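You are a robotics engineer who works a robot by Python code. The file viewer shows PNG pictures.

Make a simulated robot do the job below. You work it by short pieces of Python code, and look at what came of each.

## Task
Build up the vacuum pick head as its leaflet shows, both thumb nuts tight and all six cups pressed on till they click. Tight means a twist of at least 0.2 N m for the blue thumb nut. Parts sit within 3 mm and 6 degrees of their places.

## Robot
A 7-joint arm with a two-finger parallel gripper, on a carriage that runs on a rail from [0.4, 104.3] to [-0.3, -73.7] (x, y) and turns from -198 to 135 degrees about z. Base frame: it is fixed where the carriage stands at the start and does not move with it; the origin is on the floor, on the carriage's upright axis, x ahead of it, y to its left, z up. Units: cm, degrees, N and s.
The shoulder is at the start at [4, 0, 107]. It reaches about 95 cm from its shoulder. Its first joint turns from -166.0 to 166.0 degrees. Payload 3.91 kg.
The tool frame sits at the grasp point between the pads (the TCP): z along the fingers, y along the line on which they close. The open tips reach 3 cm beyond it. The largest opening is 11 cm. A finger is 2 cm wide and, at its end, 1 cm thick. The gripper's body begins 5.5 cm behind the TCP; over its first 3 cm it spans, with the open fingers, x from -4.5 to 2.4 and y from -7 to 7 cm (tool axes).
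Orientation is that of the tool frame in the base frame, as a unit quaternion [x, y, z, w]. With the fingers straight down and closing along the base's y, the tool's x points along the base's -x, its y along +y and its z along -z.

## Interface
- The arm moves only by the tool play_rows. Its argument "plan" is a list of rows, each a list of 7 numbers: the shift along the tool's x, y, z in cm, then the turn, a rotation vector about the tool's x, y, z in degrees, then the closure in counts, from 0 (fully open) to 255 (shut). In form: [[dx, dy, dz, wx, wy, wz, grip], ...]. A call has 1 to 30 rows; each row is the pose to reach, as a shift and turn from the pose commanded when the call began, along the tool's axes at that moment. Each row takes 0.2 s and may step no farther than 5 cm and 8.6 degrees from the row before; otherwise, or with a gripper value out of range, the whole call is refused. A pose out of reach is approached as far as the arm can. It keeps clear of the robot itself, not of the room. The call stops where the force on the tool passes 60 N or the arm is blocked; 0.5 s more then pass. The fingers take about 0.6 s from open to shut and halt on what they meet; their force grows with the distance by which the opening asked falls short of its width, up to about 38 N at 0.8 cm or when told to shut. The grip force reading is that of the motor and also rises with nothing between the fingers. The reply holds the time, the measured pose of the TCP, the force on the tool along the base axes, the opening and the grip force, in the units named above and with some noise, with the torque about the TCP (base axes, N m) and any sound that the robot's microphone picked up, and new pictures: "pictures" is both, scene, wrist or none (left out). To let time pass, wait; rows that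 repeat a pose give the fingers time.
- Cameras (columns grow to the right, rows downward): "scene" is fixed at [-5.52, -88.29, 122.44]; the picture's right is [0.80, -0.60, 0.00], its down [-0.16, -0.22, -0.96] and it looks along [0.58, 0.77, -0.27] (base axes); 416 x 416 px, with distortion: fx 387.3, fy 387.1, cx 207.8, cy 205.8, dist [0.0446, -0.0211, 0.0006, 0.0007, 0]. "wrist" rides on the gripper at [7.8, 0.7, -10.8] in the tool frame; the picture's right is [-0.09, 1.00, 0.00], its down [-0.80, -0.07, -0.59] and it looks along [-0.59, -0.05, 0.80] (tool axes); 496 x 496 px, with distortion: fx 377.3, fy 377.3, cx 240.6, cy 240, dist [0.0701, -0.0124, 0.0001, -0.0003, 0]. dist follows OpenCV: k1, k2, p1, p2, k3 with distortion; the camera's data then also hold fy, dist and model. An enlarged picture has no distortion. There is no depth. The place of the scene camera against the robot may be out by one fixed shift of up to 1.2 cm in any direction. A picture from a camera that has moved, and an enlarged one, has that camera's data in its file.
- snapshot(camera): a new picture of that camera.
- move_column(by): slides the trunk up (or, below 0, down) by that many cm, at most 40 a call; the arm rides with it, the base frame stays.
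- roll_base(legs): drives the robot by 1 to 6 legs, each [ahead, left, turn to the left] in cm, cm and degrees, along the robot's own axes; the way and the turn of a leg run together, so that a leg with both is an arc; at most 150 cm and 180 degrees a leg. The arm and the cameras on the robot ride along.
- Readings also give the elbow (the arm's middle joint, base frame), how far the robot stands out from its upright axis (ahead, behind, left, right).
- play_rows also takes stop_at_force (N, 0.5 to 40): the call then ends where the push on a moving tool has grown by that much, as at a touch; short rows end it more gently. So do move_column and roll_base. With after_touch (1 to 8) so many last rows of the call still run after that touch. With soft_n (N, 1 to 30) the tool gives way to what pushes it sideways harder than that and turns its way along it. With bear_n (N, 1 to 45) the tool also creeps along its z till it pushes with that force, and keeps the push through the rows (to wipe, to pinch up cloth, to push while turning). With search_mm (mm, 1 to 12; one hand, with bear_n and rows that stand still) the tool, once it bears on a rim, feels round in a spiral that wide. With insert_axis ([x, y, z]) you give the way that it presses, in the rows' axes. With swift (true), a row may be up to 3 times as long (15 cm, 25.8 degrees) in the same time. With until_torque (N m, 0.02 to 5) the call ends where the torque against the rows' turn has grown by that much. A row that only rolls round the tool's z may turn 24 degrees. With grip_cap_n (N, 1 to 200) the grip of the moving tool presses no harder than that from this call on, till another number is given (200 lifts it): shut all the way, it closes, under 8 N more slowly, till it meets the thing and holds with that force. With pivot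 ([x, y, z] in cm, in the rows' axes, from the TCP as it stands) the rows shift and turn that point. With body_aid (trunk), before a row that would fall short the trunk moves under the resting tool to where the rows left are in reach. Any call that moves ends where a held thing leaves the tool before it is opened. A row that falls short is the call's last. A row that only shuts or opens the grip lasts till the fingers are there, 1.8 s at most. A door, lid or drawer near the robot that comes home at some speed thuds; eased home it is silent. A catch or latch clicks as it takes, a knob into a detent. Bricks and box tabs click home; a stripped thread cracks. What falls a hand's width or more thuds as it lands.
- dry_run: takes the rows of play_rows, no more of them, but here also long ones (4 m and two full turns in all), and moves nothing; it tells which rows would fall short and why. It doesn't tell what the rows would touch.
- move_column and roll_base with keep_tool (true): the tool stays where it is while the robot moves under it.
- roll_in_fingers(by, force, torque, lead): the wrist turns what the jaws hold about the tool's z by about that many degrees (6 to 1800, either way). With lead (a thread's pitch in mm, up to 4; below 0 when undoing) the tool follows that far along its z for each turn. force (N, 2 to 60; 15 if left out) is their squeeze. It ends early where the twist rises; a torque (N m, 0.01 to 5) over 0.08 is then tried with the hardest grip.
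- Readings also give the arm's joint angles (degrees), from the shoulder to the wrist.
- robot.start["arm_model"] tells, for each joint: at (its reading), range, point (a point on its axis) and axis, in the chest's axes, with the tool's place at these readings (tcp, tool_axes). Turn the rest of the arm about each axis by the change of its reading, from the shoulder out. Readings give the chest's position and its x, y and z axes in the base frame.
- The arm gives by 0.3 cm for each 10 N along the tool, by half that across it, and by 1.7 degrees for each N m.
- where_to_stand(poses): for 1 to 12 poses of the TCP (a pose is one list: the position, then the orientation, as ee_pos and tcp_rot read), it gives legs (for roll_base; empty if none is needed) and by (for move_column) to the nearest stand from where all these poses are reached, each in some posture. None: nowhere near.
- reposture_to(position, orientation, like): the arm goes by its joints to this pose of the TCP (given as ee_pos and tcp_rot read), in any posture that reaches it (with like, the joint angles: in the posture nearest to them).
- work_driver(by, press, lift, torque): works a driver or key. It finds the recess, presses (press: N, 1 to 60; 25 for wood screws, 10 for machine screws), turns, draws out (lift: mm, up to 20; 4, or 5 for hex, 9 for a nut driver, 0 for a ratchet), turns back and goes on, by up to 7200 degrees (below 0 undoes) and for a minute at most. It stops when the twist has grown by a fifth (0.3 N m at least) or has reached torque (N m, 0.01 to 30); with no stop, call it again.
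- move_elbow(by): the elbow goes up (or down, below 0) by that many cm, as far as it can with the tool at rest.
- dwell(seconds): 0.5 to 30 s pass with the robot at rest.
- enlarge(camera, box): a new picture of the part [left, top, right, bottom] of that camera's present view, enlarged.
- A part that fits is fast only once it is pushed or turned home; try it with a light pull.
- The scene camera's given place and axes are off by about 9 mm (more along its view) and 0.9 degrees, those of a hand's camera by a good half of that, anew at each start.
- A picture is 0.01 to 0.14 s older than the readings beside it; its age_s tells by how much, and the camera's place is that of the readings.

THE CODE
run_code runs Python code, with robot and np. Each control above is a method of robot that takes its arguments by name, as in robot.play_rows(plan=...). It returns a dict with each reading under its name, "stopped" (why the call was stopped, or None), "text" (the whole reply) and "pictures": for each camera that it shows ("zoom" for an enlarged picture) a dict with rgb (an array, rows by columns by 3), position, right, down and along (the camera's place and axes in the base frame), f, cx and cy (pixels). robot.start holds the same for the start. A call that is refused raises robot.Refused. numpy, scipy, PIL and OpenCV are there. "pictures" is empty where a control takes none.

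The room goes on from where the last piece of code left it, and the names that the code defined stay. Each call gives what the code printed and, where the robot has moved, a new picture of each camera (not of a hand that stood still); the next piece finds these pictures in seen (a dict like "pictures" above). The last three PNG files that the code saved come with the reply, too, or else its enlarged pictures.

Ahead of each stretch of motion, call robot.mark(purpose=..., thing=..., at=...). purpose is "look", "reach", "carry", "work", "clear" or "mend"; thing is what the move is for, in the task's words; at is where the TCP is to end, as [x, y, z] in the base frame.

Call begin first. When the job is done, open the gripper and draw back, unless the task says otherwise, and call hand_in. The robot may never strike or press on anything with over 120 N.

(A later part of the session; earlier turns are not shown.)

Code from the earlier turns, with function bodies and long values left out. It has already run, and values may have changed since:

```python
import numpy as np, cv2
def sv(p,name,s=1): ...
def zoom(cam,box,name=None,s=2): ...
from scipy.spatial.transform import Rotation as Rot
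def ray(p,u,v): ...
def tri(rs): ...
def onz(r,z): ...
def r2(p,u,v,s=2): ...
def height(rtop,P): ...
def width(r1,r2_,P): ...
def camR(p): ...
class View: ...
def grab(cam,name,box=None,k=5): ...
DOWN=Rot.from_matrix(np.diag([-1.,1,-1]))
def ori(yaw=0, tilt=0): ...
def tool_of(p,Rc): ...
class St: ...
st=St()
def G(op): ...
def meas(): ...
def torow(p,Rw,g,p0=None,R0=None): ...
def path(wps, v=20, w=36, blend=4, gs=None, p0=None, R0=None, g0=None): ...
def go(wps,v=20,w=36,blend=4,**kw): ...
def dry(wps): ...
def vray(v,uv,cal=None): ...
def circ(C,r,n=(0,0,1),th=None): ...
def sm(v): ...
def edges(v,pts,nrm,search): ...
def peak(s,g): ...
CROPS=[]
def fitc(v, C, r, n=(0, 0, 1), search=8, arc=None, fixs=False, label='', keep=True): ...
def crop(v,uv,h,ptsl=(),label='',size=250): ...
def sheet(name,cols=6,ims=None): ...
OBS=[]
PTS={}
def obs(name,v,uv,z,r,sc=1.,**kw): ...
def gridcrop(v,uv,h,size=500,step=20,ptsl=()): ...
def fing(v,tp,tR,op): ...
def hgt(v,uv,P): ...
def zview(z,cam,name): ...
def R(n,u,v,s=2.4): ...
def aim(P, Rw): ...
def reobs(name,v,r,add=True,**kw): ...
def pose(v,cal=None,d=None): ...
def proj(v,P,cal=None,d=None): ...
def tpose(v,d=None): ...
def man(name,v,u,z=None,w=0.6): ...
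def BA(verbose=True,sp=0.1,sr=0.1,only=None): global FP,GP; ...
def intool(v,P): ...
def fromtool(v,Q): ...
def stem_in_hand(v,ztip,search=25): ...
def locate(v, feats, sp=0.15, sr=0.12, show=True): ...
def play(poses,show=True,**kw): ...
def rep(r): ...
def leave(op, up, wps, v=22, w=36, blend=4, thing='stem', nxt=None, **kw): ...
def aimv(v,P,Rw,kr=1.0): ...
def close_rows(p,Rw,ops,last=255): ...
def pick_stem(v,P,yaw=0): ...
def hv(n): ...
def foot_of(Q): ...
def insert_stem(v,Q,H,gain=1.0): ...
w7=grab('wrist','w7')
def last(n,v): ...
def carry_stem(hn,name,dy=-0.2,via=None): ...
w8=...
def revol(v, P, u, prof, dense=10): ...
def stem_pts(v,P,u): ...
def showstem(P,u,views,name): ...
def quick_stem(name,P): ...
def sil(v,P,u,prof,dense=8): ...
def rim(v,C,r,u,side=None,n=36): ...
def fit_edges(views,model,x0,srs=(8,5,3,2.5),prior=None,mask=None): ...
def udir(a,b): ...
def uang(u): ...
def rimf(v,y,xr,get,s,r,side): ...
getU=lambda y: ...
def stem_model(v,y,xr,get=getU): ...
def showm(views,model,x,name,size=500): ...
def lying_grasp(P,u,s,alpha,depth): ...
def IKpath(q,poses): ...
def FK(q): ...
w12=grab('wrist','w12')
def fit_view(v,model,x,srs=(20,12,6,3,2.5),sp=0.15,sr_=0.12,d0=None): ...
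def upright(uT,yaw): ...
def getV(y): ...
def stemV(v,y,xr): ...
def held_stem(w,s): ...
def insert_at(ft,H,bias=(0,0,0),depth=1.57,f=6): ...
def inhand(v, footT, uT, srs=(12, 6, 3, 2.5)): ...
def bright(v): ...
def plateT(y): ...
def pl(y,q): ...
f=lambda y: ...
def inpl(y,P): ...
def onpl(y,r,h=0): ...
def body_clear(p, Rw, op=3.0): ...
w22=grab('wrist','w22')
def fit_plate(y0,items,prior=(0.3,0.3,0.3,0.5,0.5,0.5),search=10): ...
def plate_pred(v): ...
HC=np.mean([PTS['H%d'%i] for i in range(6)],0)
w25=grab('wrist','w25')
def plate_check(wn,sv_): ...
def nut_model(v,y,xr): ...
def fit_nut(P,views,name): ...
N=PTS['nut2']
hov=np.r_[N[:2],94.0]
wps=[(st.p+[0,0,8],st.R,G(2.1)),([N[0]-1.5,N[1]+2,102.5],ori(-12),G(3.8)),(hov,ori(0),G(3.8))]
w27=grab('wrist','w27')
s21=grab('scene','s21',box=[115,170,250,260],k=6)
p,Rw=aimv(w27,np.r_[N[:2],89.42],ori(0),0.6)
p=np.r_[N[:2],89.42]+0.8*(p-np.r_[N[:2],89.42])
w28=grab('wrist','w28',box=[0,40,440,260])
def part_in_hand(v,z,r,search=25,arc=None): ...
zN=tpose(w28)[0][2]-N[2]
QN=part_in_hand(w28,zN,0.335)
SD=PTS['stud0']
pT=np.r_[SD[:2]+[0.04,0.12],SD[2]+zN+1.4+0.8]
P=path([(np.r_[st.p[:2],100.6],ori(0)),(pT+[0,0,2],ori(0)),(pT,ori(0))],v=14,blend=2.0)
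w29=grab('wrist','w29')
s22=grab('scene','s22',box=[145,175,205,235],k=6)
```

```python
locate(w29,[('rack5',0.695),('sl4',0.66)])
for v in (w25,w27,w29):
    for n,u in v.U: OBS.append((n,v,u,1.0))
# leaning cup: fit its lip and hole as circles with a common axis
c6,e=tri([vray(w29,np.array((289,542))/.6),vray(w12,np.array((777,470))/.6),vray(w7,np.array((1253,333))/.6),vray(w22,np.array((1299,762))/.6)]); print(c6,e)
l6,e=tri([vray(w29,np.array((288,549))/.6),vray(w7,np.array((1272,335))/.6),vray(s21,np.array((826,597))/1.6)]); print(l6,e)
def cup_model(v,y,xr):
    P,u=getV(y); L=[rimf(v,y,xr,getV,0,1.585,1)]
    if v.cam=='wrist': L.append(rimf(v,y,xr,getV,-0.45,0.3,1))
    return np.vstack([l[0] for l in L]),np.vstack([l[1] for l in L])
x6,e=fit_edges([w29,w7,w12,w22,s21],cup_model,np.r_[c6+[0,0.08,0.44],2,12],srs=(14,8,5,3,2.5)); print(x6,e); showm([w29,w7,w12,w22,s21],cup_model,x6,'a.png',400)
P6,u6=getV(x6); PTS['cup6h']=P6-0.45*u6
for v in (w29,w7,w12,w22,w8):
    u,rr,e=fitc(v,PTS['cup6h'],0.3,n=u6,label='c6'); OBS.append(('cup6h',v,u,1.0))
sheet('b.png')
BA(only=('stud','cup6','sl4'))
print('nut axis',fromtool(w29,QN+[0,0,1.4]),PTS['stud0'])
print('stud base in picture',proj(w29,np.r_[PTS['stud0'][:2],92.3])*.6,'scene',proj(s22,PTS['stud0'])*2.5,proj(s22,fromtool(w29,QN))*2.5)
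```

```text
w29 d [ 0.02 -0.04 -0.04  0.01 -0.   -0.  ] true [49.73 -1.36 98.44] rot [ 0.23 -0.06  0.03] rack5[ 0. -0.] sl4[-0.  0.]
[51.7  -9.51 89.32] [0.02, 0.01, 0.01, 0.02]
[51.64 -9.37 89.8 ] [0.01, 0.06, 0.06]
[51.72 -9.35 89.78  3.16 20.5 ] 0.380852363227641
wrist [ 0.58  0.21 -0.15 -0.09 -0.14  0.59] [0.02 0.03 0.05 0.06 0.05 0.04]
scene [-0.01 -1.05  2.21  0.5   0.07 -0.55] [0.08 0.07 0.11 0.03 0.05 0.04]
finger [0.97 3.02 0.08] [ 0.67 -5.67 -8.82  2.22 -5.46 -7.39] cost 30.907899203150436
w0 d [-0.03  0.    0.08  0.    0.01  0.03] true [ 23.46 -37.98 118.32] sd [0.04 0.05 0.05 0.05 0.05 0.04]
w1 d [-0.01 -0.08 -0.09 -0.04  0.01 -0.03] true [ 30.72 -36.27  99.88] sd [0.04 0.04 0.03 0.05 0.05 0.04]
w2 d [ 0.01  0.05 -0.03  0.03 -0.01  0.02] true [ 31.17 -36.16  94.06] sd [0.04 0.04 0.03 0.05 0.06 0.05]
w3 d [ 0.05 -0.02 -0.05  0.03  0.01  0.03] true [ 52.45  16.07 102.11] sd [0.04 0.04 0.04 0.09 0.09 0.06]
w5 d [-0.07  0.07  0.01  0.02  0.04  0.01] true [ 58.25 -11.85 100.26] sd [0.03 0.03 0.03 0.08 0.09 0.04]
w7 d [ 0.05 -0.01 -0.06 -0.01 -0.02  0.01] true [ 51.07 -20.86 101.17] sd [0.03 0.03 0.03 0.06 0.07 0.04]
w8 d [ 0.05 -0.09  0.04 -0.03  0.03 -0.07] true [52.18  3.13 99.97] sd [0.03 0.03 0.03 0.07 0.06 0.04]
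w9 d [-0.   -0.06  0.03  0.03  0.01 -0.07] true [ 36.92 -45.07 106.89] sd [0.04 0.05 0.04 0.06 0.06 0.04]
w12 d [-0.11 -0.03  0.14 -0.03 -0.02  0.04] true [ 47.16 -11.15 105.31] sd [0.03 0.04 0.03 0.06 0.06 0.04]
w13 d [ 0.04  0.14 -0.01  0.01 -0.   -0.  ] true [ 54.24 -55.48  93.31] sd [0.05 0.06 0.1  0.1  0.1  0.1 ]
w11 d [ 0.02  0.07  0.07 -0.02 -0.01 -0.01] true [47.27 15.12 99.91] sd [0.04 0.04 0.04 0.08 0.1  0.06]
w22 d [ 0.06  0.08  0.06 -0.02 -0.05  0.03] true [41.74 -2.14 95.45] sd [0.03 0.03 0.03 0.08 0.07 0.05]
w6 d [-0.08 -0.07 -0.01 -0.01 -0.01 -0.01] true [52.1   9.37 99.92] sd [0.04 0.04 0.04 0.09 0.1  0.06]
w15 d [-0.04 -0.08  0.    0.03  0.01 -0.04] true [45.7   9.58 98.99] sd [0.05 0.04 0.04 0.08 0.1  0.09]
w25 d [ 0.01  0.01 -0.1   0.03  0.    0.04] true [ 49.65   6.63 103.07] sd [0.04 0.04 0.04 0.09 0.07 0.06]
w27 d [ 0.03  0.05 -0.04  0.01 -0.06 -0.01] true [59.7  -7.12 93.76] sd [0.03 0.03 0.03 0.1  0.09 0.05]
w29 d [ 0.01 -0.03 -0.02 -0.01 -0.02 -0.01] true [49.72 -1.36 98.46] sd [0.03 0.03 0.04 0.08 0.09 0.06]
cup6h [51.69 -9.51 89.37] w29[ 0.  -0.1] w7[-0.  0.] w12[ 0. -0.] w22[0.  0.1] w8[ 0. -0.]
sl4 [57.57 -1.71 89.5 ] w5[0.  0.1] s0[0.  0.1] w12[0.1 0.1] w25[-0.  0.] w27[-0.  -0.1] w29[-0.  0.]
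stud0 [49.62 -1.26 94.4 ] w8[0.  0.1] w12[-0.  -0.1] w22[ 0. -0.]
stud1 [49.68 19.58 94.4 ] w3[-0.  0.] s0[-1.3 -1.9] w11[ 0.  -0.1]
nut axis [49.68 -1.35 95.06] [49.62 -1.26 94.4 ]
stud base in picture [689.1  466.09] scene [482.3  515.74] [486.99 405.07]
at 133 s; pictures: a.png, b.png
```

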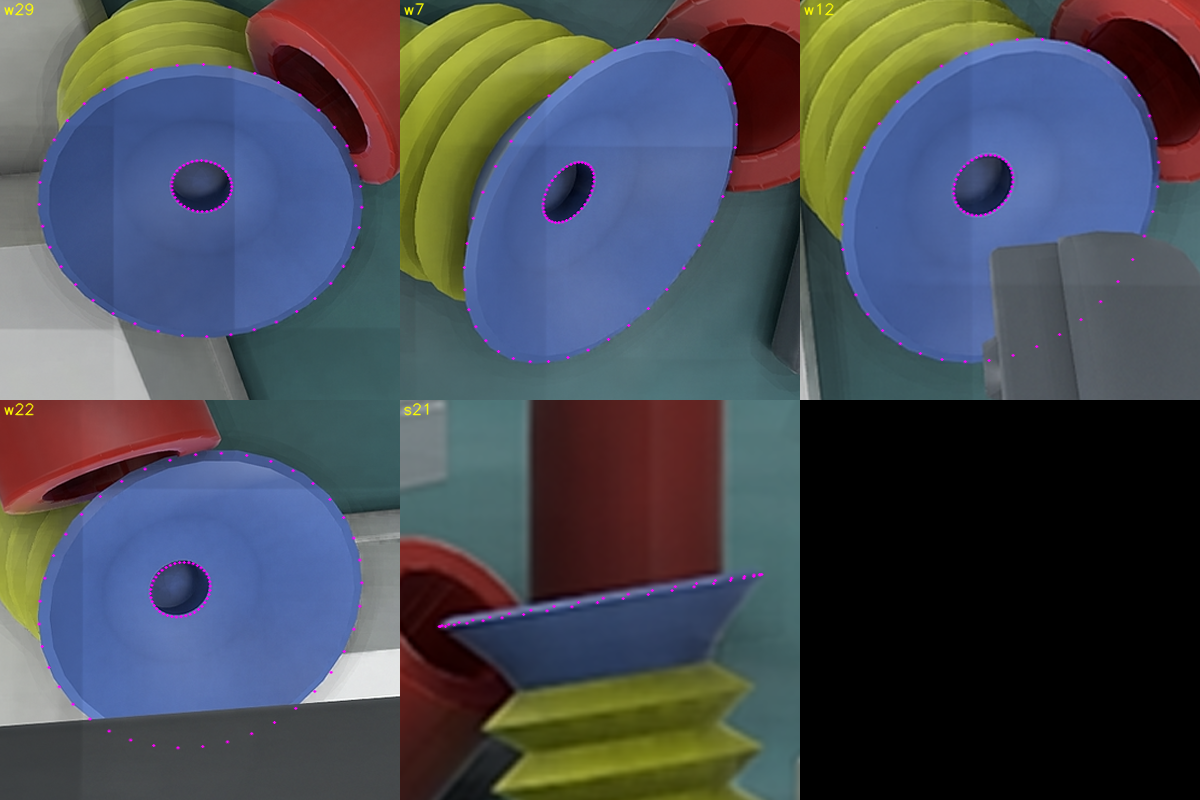

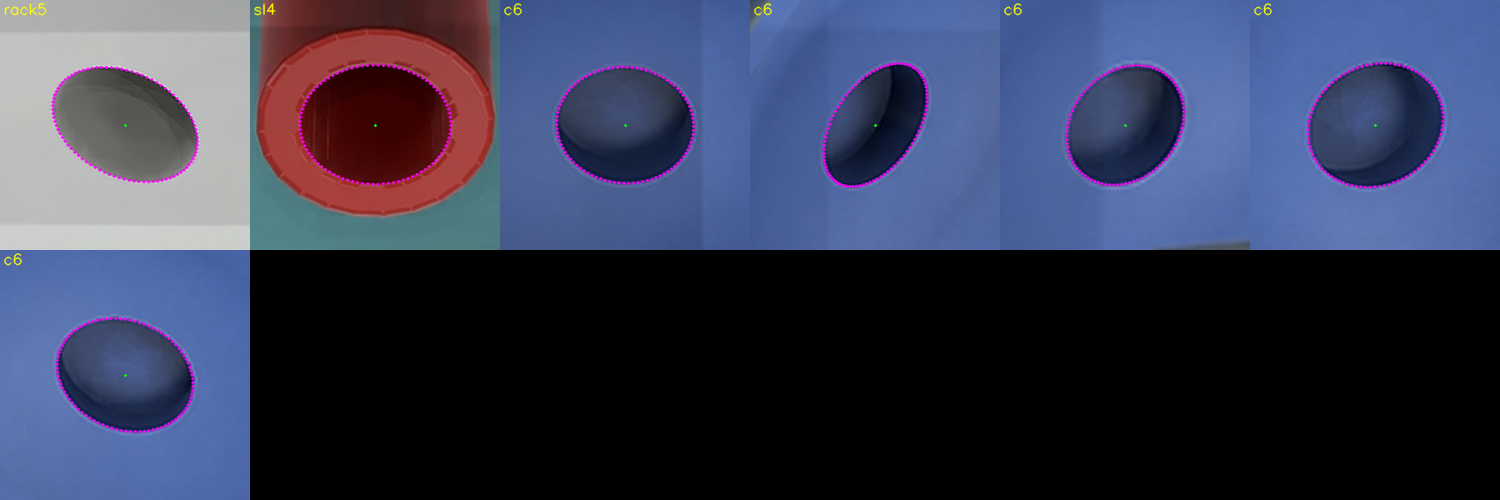

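```python
p=st.p+[-0.06,0.09,0]; z0=tpose(w29)[0][2]
r=play([(p+[0,0,-dz],st.R,255) for dz in np.arange(0.1,2.7,0.18)],stop_at_force=3); print('went',z0-st.mp[2])
w30=grab('wrist','w30',box=[0,100,400,300]); sv(w30.img,'a.png',0.6)
locate(w30,[('rack5',0.695),('sl4',0.66),('cup6h',0.3)]); print('nut bottom',fromtool(w30,QN+[0,0,1.4]),PTS['stud0']); CROPS.clear()
s23=grab('scene','s23',box=[145,175,205,235],k=6); sv(s23.img,'b.png',2.5)
```

```text
t 134.8 cmd [49.6  -1.04 97.73] meas [49.64 -1.3  97.73] ee [49.56, -1.16, 97.51] drot [ 0.12 -0.16  0.06] F [0.8, -1.0, 0.7] M [0.03, 0.01, -0.04] open 2.32 37.9 q [-23.7, 29.3, 6.5, 100.8, -4.0, 49.9, 31.7] ["stopped in row 8: the force on the tool changed by as much as was asked; the commanded pose now lies on the row's line, as far along as the tool got"]
went 0.7322804205464308
skip cup6h 0.275 0.64
w30 d [-0.    0.11 -0.04  0.05 -0.   -0.04] true [49.64 -1.19 97.69] rot [ 0.17 -0.16  0.03] rack5[ 0.  -0.1] sl4[0.  0.1]
nut bottom [49.6  -1.18 94.3 ] [49.62 -1.26 94.4 ]
at 135 s; pictures: scene, wrist, a.png, b.png
```

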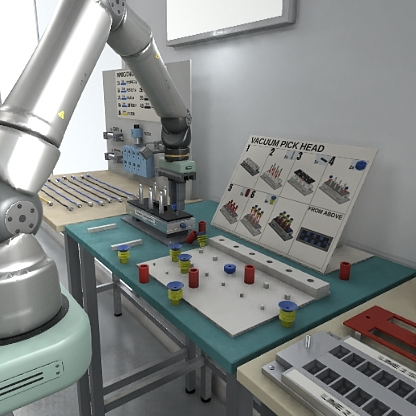

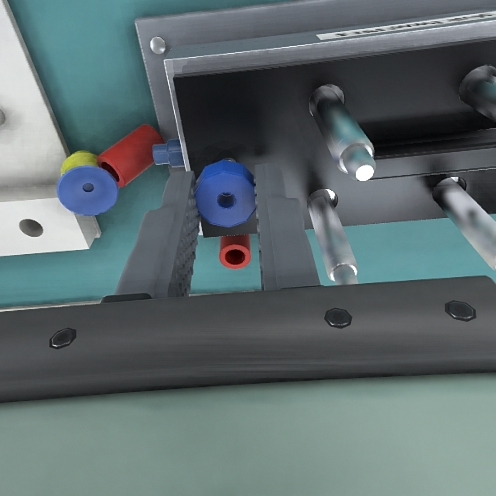

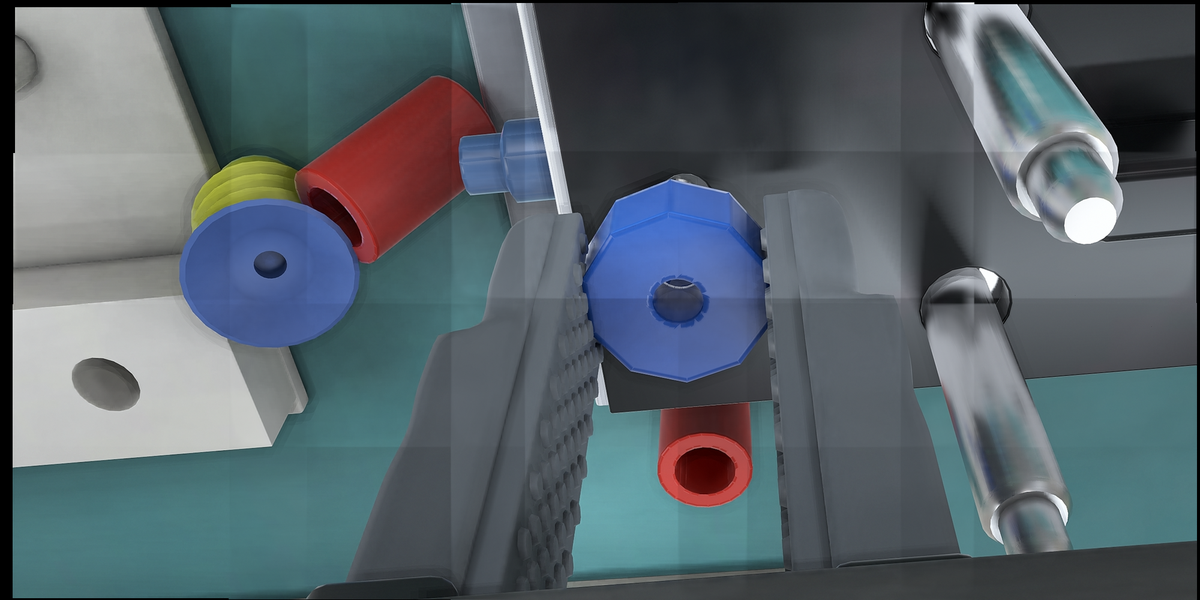

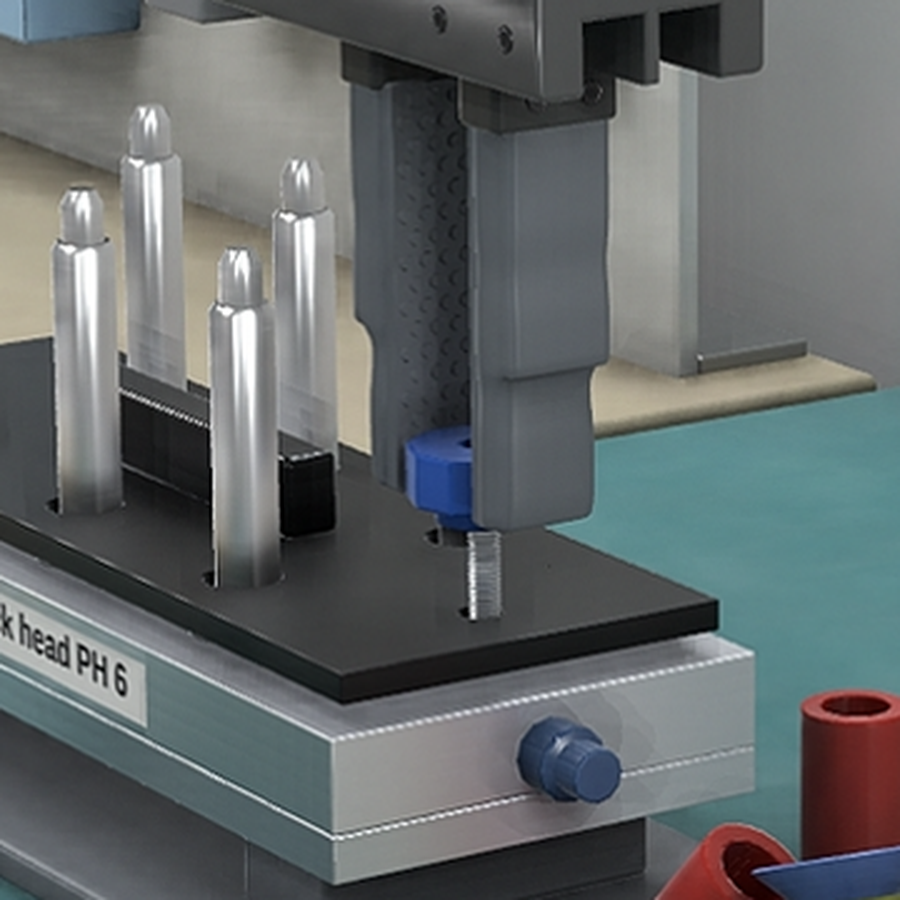

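```python
p=st.p+[0.01,-0.11,0]; z0=tpose(w30)[0][2]
r=play([(p+[0,0,-dz],st.R,255) for dz in [0,0.05]+list(np.arange(0.15,2.0,0.15))],stop_at_force=5); print('went',z0-st.mp[2])
w31=grab('wrist','w31',box=[0,100,400,300]); sv(w31.img,'a.png',0.6)
locate(w31,[('rack5',0.695),('sl4',0.66)]); print('nut bottom',fromtool(w31,QN+[0,0,1.4]),PTS['stud0']); CROPS.clear()
s24=grab('scene','s24',box=[145,175,205,235],k=6); sv(s24.img,'b.png',2.5)
```

```text
t 137.7 cmd [49.61 -1.15 96.36] meas [49.57 -1.27 96.36] ee [49.53, -1.35, 96.24] drot [ 0.39 -0.12  0.03] F [0.0, 3.3, 1.9] M [0.12, -0.05, 0.01] open 2.32 37.6 q [-23.5, 30.4, 6.4, 101.5, -4.0, 47.9, 31.5] ["stopped in row 12: the force on the tool changed by as much as was asked; the commanded pose now lies on the row's line, as far along as the tool got"]
went 1.3323472612588318
w31 d [ 0.11  0.   -0.01 -0.01 -0.01  0.03] true [49.69 -1.27 96.35] rot [ 0.38 -0.13  0.06] rack5[0. 0.] sl4[-0. -0.]
nut bottom [49.65 -1.26 92.95] [49.62 -1.26 94.4 ]
at 138 s; pictures: scene, wrist, a.png, b.png
```

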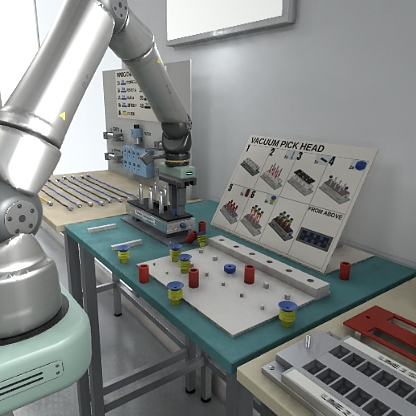

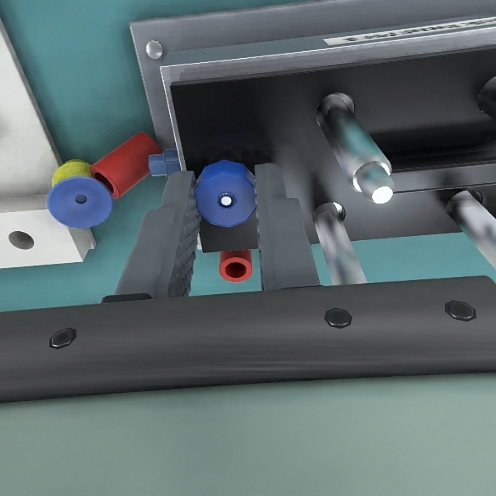

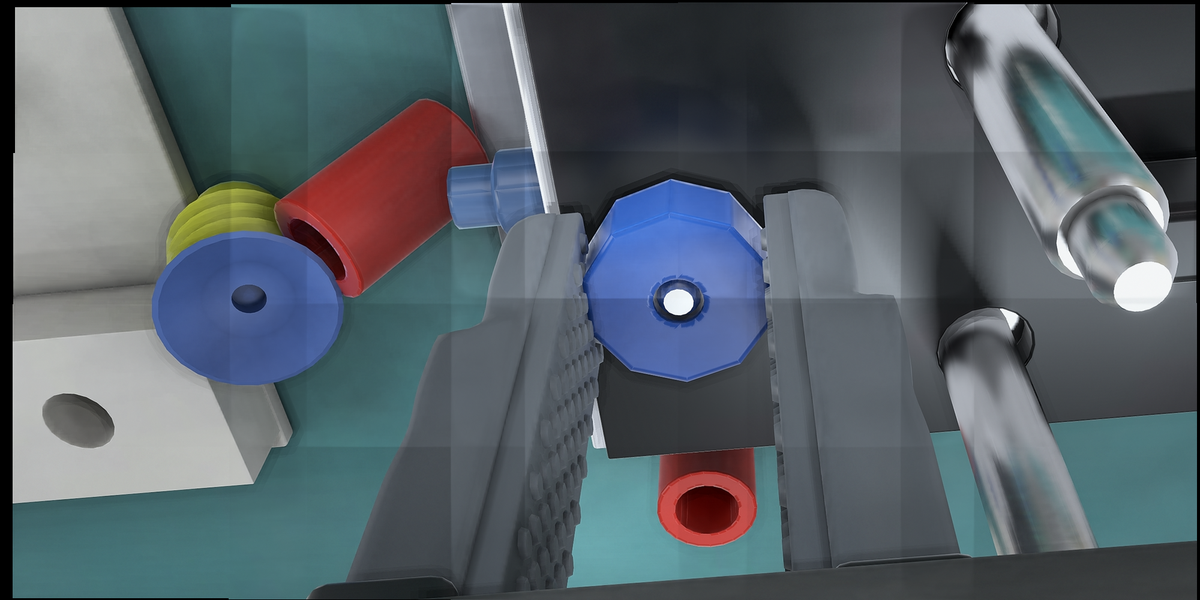

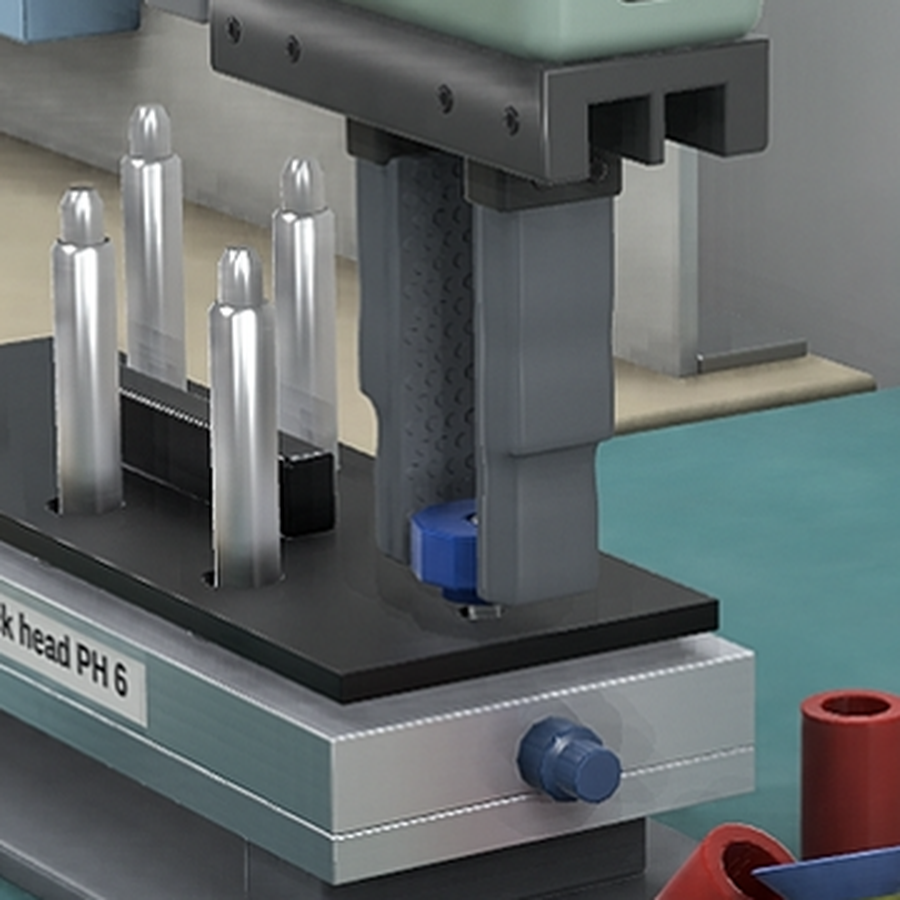

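```python
robot.mark(purpose='work',thing='thumb nut',at=[SD[0],SD[1],95.9])
p=st.p+[0,0.12,0]; R0=st.R
rows=[(p,R0,255)]+[(p,R0*Rot.from_euler('z',a,degrees=True),255) for a in (8,24,44,64,84,104,118,124)]
r=play(rows,bear_n=3,until_torque=0.15)
print(r['text'])
w32=grab('wrist','w32',box=[120,120,340,300]); sv(w32.img,'a.png',0.8)
s25=grab('scene','s25',box=[145,175,205,235],k=6); sv(s25.img,'b.png',2.5)
```

```text
t 139.9 cmd [49.6  -1.4  96.41] meas [49.6  -1.4  96.41] ee [49.48, -1.32, 96.19] drot [0. 0. 0.] F [-2.1, 1.8, 2.6] M [0.02, -0.02, 0.05] open 2.34 37.5 q [-46.1, 32.2, -23.0, 101.5, 15.9, 49.3, 139.6] None
time_s: 139.9
ee_pos: [49.48, -1.32, 96.19]
tcp_rot: [0.882, 0.472, 0.002, 0.0]
wrist_force: [-2.1, 1.8, 2.6]
ft_torque: [0.02, -0.02, 0.05]
opening: 2.34
finger_force: 37.5
joint angles: [-46.1, 32.2, -23.0, 101.5, 15.9, 49.3, 139.6]
elbow: [21.13, -10.86, 137.0]
joints allow a turn about the tool's z of: [70.0, -360.0]
trunk travel left (down, up): [-51.5, 7.5]
robot x, y, heading: [-0.25, -26.33, 0.1]
stands out: [56.8, 20.9, 151.4, 68.7]
chest position: [-0.15, -26.08, 107.02]
chest axes: [[1.0, -0.0016, 0.0003], [0.0016, 1.0, -0.0001], [-0.0003, 0.0001, 1.0]]
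at 140 s; pictures: scene, wrist, a.png, b.png
```

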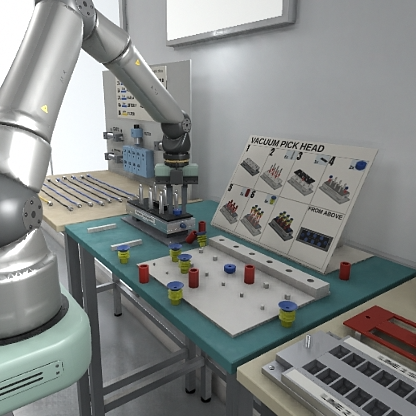

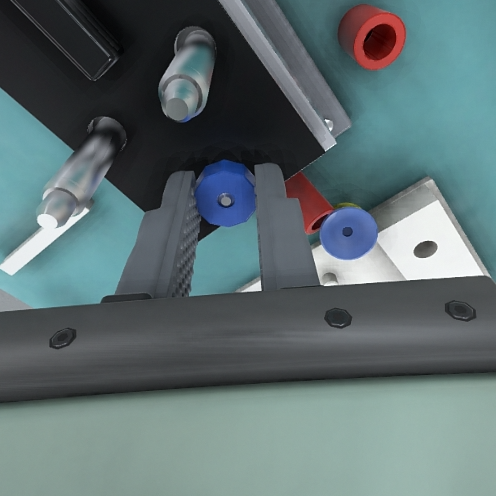

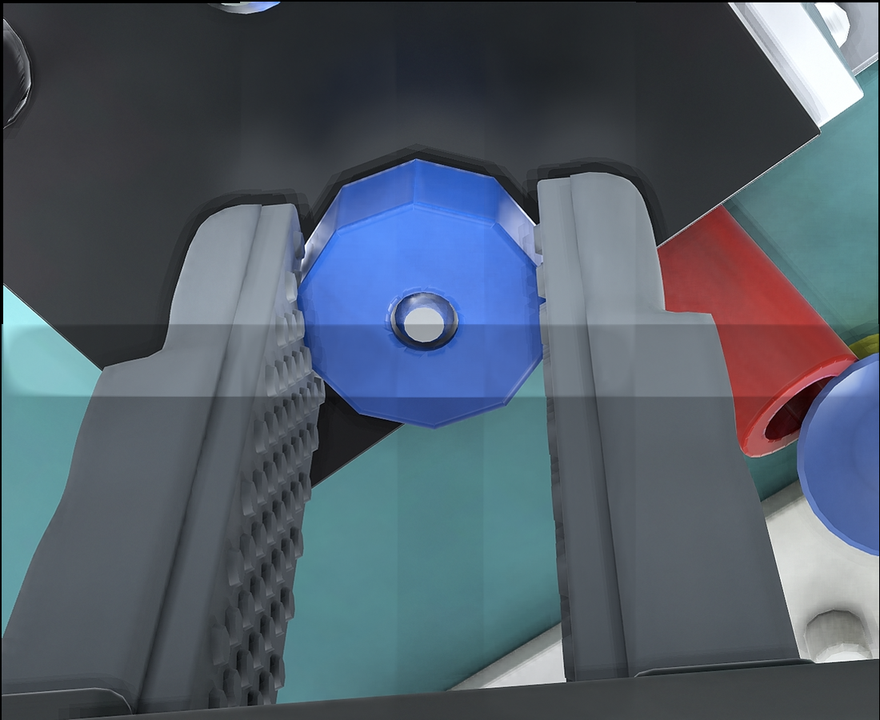

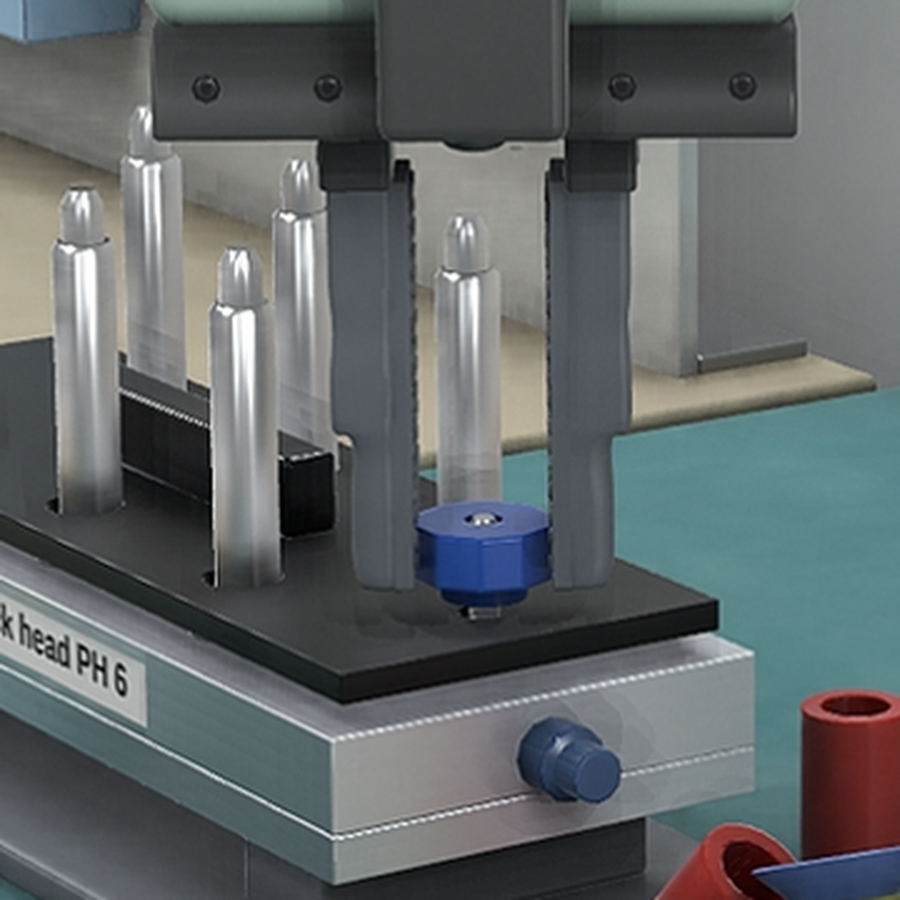

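```python
def sync(r):
    st.r=r; st.mp,st.mR=meas(); st.p,st.R=st.mp.copy(),st.mR; st.g=G(r['opening']); rep(r)
r=robot.roll_in_fingers(by=1800,force=15,torque=0.3,lead=1.0); sync(r); print(r['text'])
w33=grab('wrist','w33',box=[120,120,340,300]); sv(w33.img,'a.png',0.8)
s26=grab('scene','s26',box=[145,175,205,235],k=6); sv(s26.img,'b.png',2.5)
```

```text
t 204.4 cmd [49.8  -1.27 96.07] meas [49.8  -1.27 96.07] ee [49.44, -1.27, 95.92] drot [0. 0. 0.] F [-0.5, 0.4, -0.3] M [0.04, -0.03, 0.01] open 3.73 0.1 q [-66.2, 42.2, -52.7, 101.5, 39.8, 56.6, 172.4] ['mean force: [-0.16, 0.2, 0.1]', 'fingers rolled: 1130.0', 'strokes: 7']
time_s: 204.4
ee_pos: [49.44, -1.27, 95.92]
tcp_rot: [0.999, 0.045, 0.002, 0.0]
wrist_force: [-0.5, 0.4, -0.3]
mean force: [-0.16, 0.2, 0.1]
ft_torque: [0.04, -0.03, 0.01]
opening: 3.73
finger_force: 0.1
joint angles: [-66.2, 42.2, -52.7, 101.5, 39.8, 56.6, 172.4]
elbow: [17.73, -2.27, 133.55]
trunk travel left (down, up): [-51.5, 7.5]
robot x, y, heading: [-0.25, -26.33, 0.1]
stands out: [59.8, 20.9, 151.4, 68.7]
chest position: [-0.13, -26.1, 107.08]
chest axes: [[1.0, -0.0016, 0.0], [0.0016, 1.0, 0.0], [0.0, 0.0, 1.0]]
fingers rolled: 1130.0
strokes: 7
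at 204 s; pictures: scene, wrist, a.png, b.png
```

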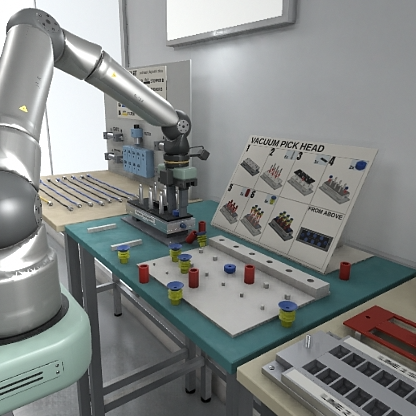

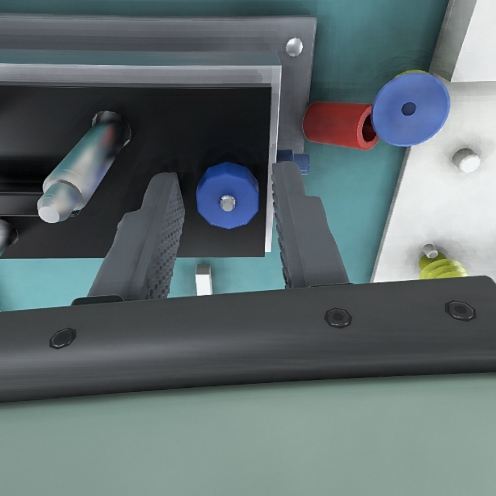

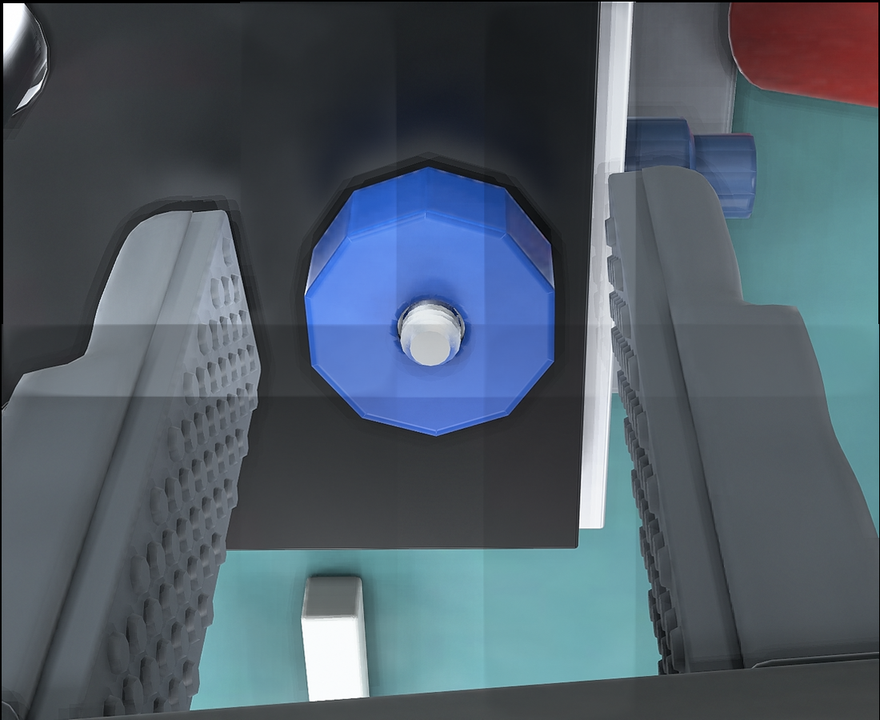

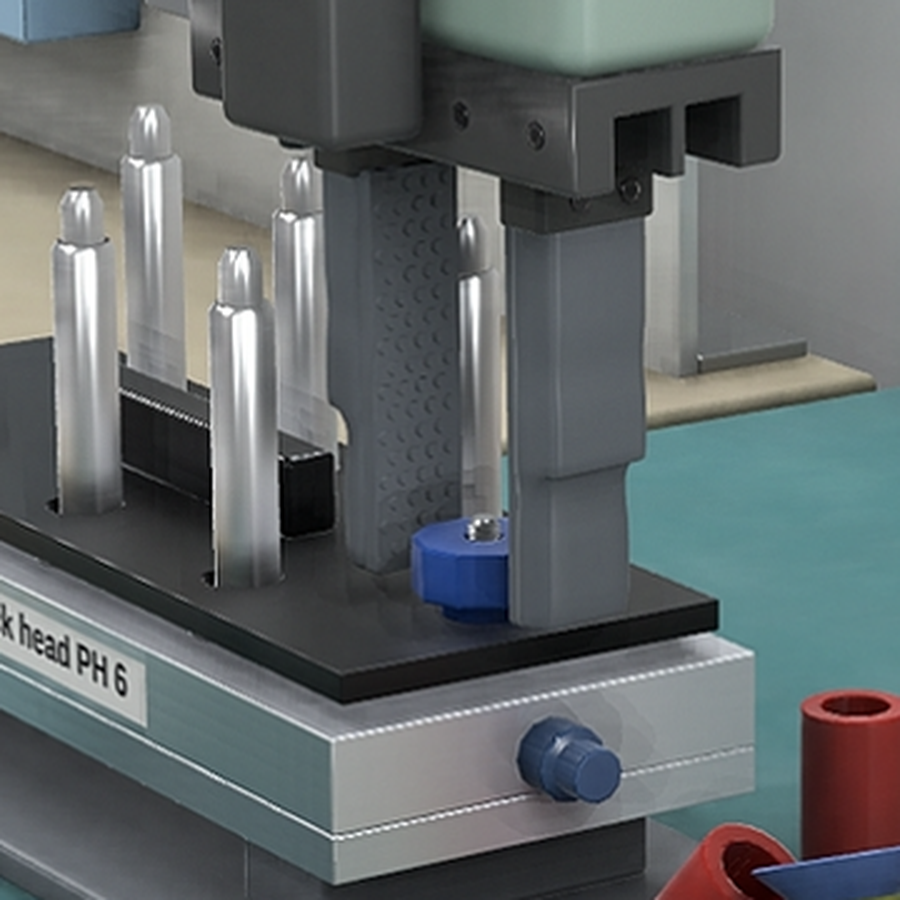

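```python
def nut_side(v,y,xr):
    X=[];Tg=[]; o=pose(v)[0]
    for k in range(10):
        a=np.radians(y[3]+36*k); n=np.array([np.cos(a),np.sin(a),0]); t=np.array([-n[1],n[0],0])
        ar=np.radians(xr[3]+36*k); front=np.array([np.cos(ar),np.sin(ar),0])@(o-xr[:3])>0
        for s in np.linspace(-0.28,0.28,5):
            X.append(y[:3]+n*1.24+t*s); Tg.append(t)
            if front: X.append(y[:3]+n*1.24+t*s-[0,0,1.0]); Tg.append(t)
    return np.array(X),np.array(Tg)
def nut_z(v,S,z0,mask=None):
    R_=[fit_edges([v],nut_side,np.r_[S[:2],z0,a],srs=(3,2.5,2),prior=[0.01,0.01,1,10],mask=mask) for a in range(0,36,6)]
    x,e=min(R_,key=lambda t:t[1]); return x,e
x,e=nut_z(s25,PTS['stud0'],94.35); print(x,e); showm([s25],nut_side,x,'a.png',500)
x,e=nut_z(s26,PTS['stud0'],94.05,mask=lambda v,X,q:q[:,0]<200); print(x,e); showm([s26],nut_side,x,'b.png',500)
print('plate top at corner',hgt(s26,np.array((342,676))/2.5,[49.66-4.07,9.15-12.2,92.5]))
print((st.mR*DOWN.inv()).as_rotvec(degrees=True))
```

```text
[49.62 -1.26 94.37  1.89] 0.24720799522946188
[49.62 -1.26 94.04 23.5 ] 0.23908624221045344
plate top at corner [45.58 -3.04 92.57]
[   0.53    0.28 -174.79]
at 204 s; pictures: a.png, b.png
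```

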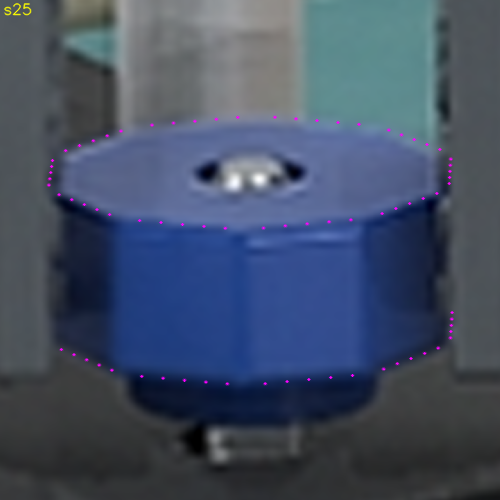

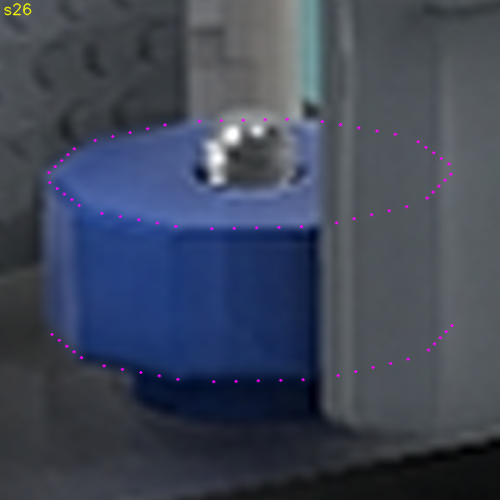

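```python
r=robot.roll_in_fingers(by=900,force=15,torque=0.3,lead=1.0); sync(r); print(r['text'])
s27=grab('scene','s27',box=[145,175,205,235],k=6); sv(s27.img,'b.png',2.5)
```

```text
t 259.5 cmd [49.55 -1.15 95.87] meas [49.55 -1.15 95.87] ee [49.47, -1.27, 95.66] drot [0. 0. 0.] F [-0.2, -0.1, -0.9] M [-0.02, -0.01, 0.0] open 3.73 0.2 q [-66.6, 42.6, -53.0, 101.6, 39.8, 56.6, 172.8] ['mean force: [0.0, -0.19, 0.03]', 'fingers rolled: 900.0', 'strokes: 6']
time_s: 259.5
ee_pos: [49.47, -1.27, 95.66]
tcp_rot: [0.999, 0.041, 0.002, 0.003]
wrist_force: [-0.2, -0.1, -0.9]
mean force: [0.0, -0.19, 0.03]
ft_torque: [-0.02, -0.01, 0.0]
opening: 3.73
finger_force: 0.2
joint angles: [-66.6, 42.6, -53.0, 101.6, 39.8, 56.6, 172.8]
elbow: [17.3, -2.46, 133.36]
trunk travel left (down, up): [-51.5, 7.5]
robot x, y, heading: [-0.25, -26.33, 0.1]
stands out: [59.8, 20.9, 151.4, 68.7]
chest position: [-0.13, -26.1, 107.04]
chest axes: [[1.0, -0.0016, 0.0], [0.0016, 1.0, 0.0], [0.0, 0.0, 1.0]]
fingers rolled: 900.0
strokes: 6
at 260 s; pictures: scene, wrist, b.png
```

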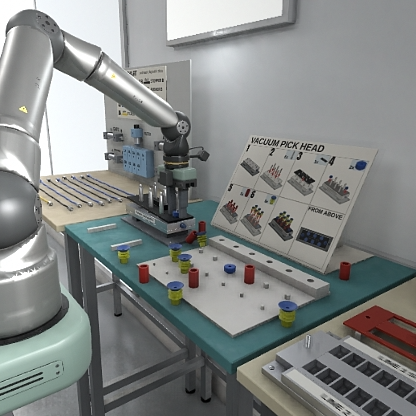

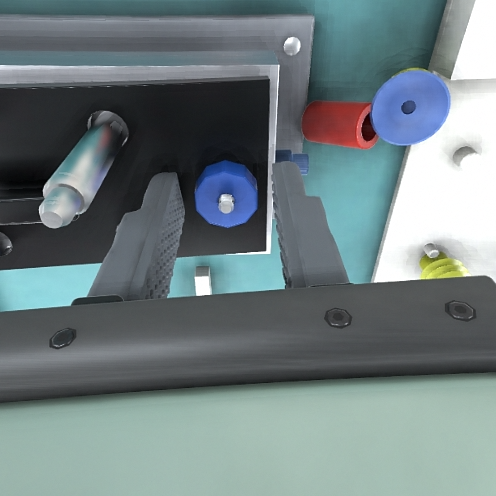

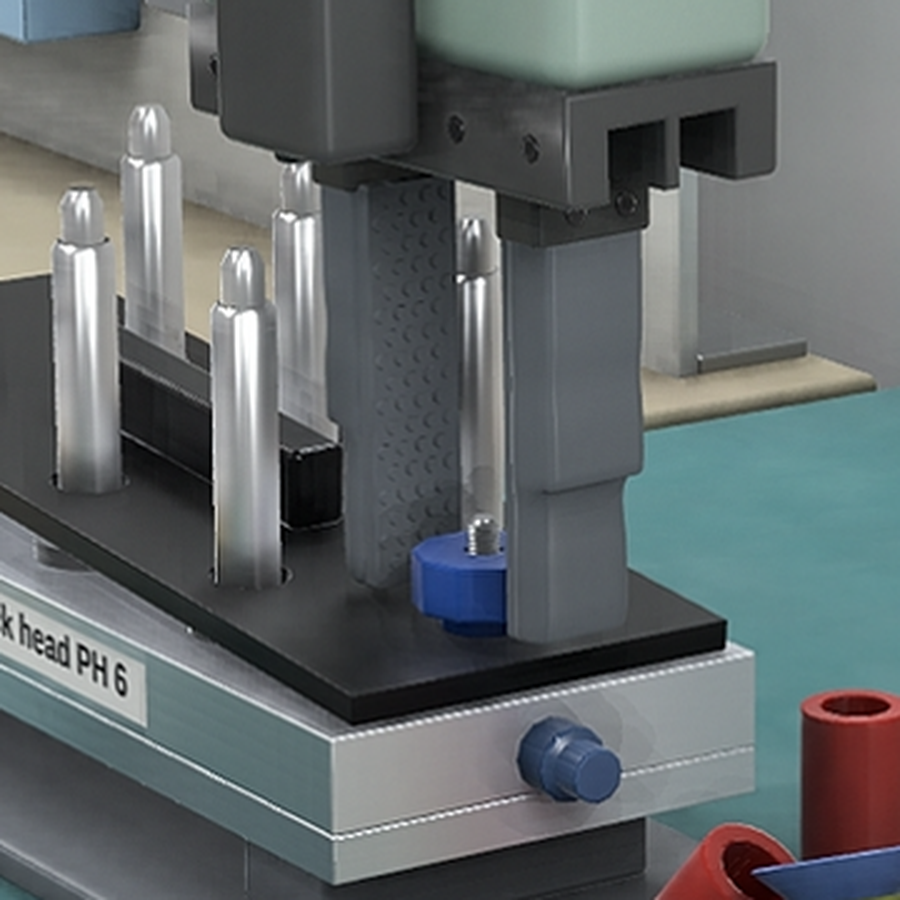

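```python
s28=grab('scene','s28',box=[115,170,205,240],k=6); sv(bright(s28).img,'a.png',2.2)
def plate_edges(v,y,xr):
    X=[];Tg=[]; c,Rp=plateT(y)
    for z in (0,-0.5):
        for t in np.r_[np.linspace(-12,12,60)]: X.append([-4,t,z]); Tg.append([0,1,0])
        for t in np.linspace(-3.8,3.8,20): X.append([t,-12.2,z]); Tg.append([1,0,0])
    for t in np.linspace(-3.8,-1,8): X.append([t,12.2,0]); Tg.append([1,0,0])
    for q in ((-4,12.2),(4,-12.2)):
        for z in (-0.1,-0.2,-0.3,-0.4): X.append([q[0],q[1],z]); Tg.append([0,0,1])
    return c+Rp.apply(np.array(X,float)),Rp.apply(np.array(Tg,float))
def plate_tilt(v,t0,name):
    y0=np.r_[HC[:2],92.52+7.1*np.radians(t0) if t0>=0 else 92.52-7.1*np.radians(t0),t0,0,-0.13]
    b=bright(v); y,e=fit_edges([b],plate_edges,y0,srs=(6,4,3,2.5),prior=[0.03,0.03,0.5,2,0.3,0.2]); showm([b],plate_edges,y,name,800); print('plate',np.round(y,3).tolist(),round(e,2)); return y
yflat=plate_tilt(s21,0,'b.png'); yt=plate_tilt(s28,4.0,'c.png')
x,e=nut_z(s27,PTS['stud0'],93.79,mask=lambda v,X,q:q[:,0]<200); print(x,e)
```

```text
plate [49.581, 9.157, 92.581, -0.022, 0.083, -0.287] 0.35
plate [49.663, 9.151, 93.057, 4.245, 0.205, 0.305] 0.26
[49.62 -1.26 93.79 19.99] 0.2958586550663213
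at 260 s; pictures: a.png, b.png, c.png
```

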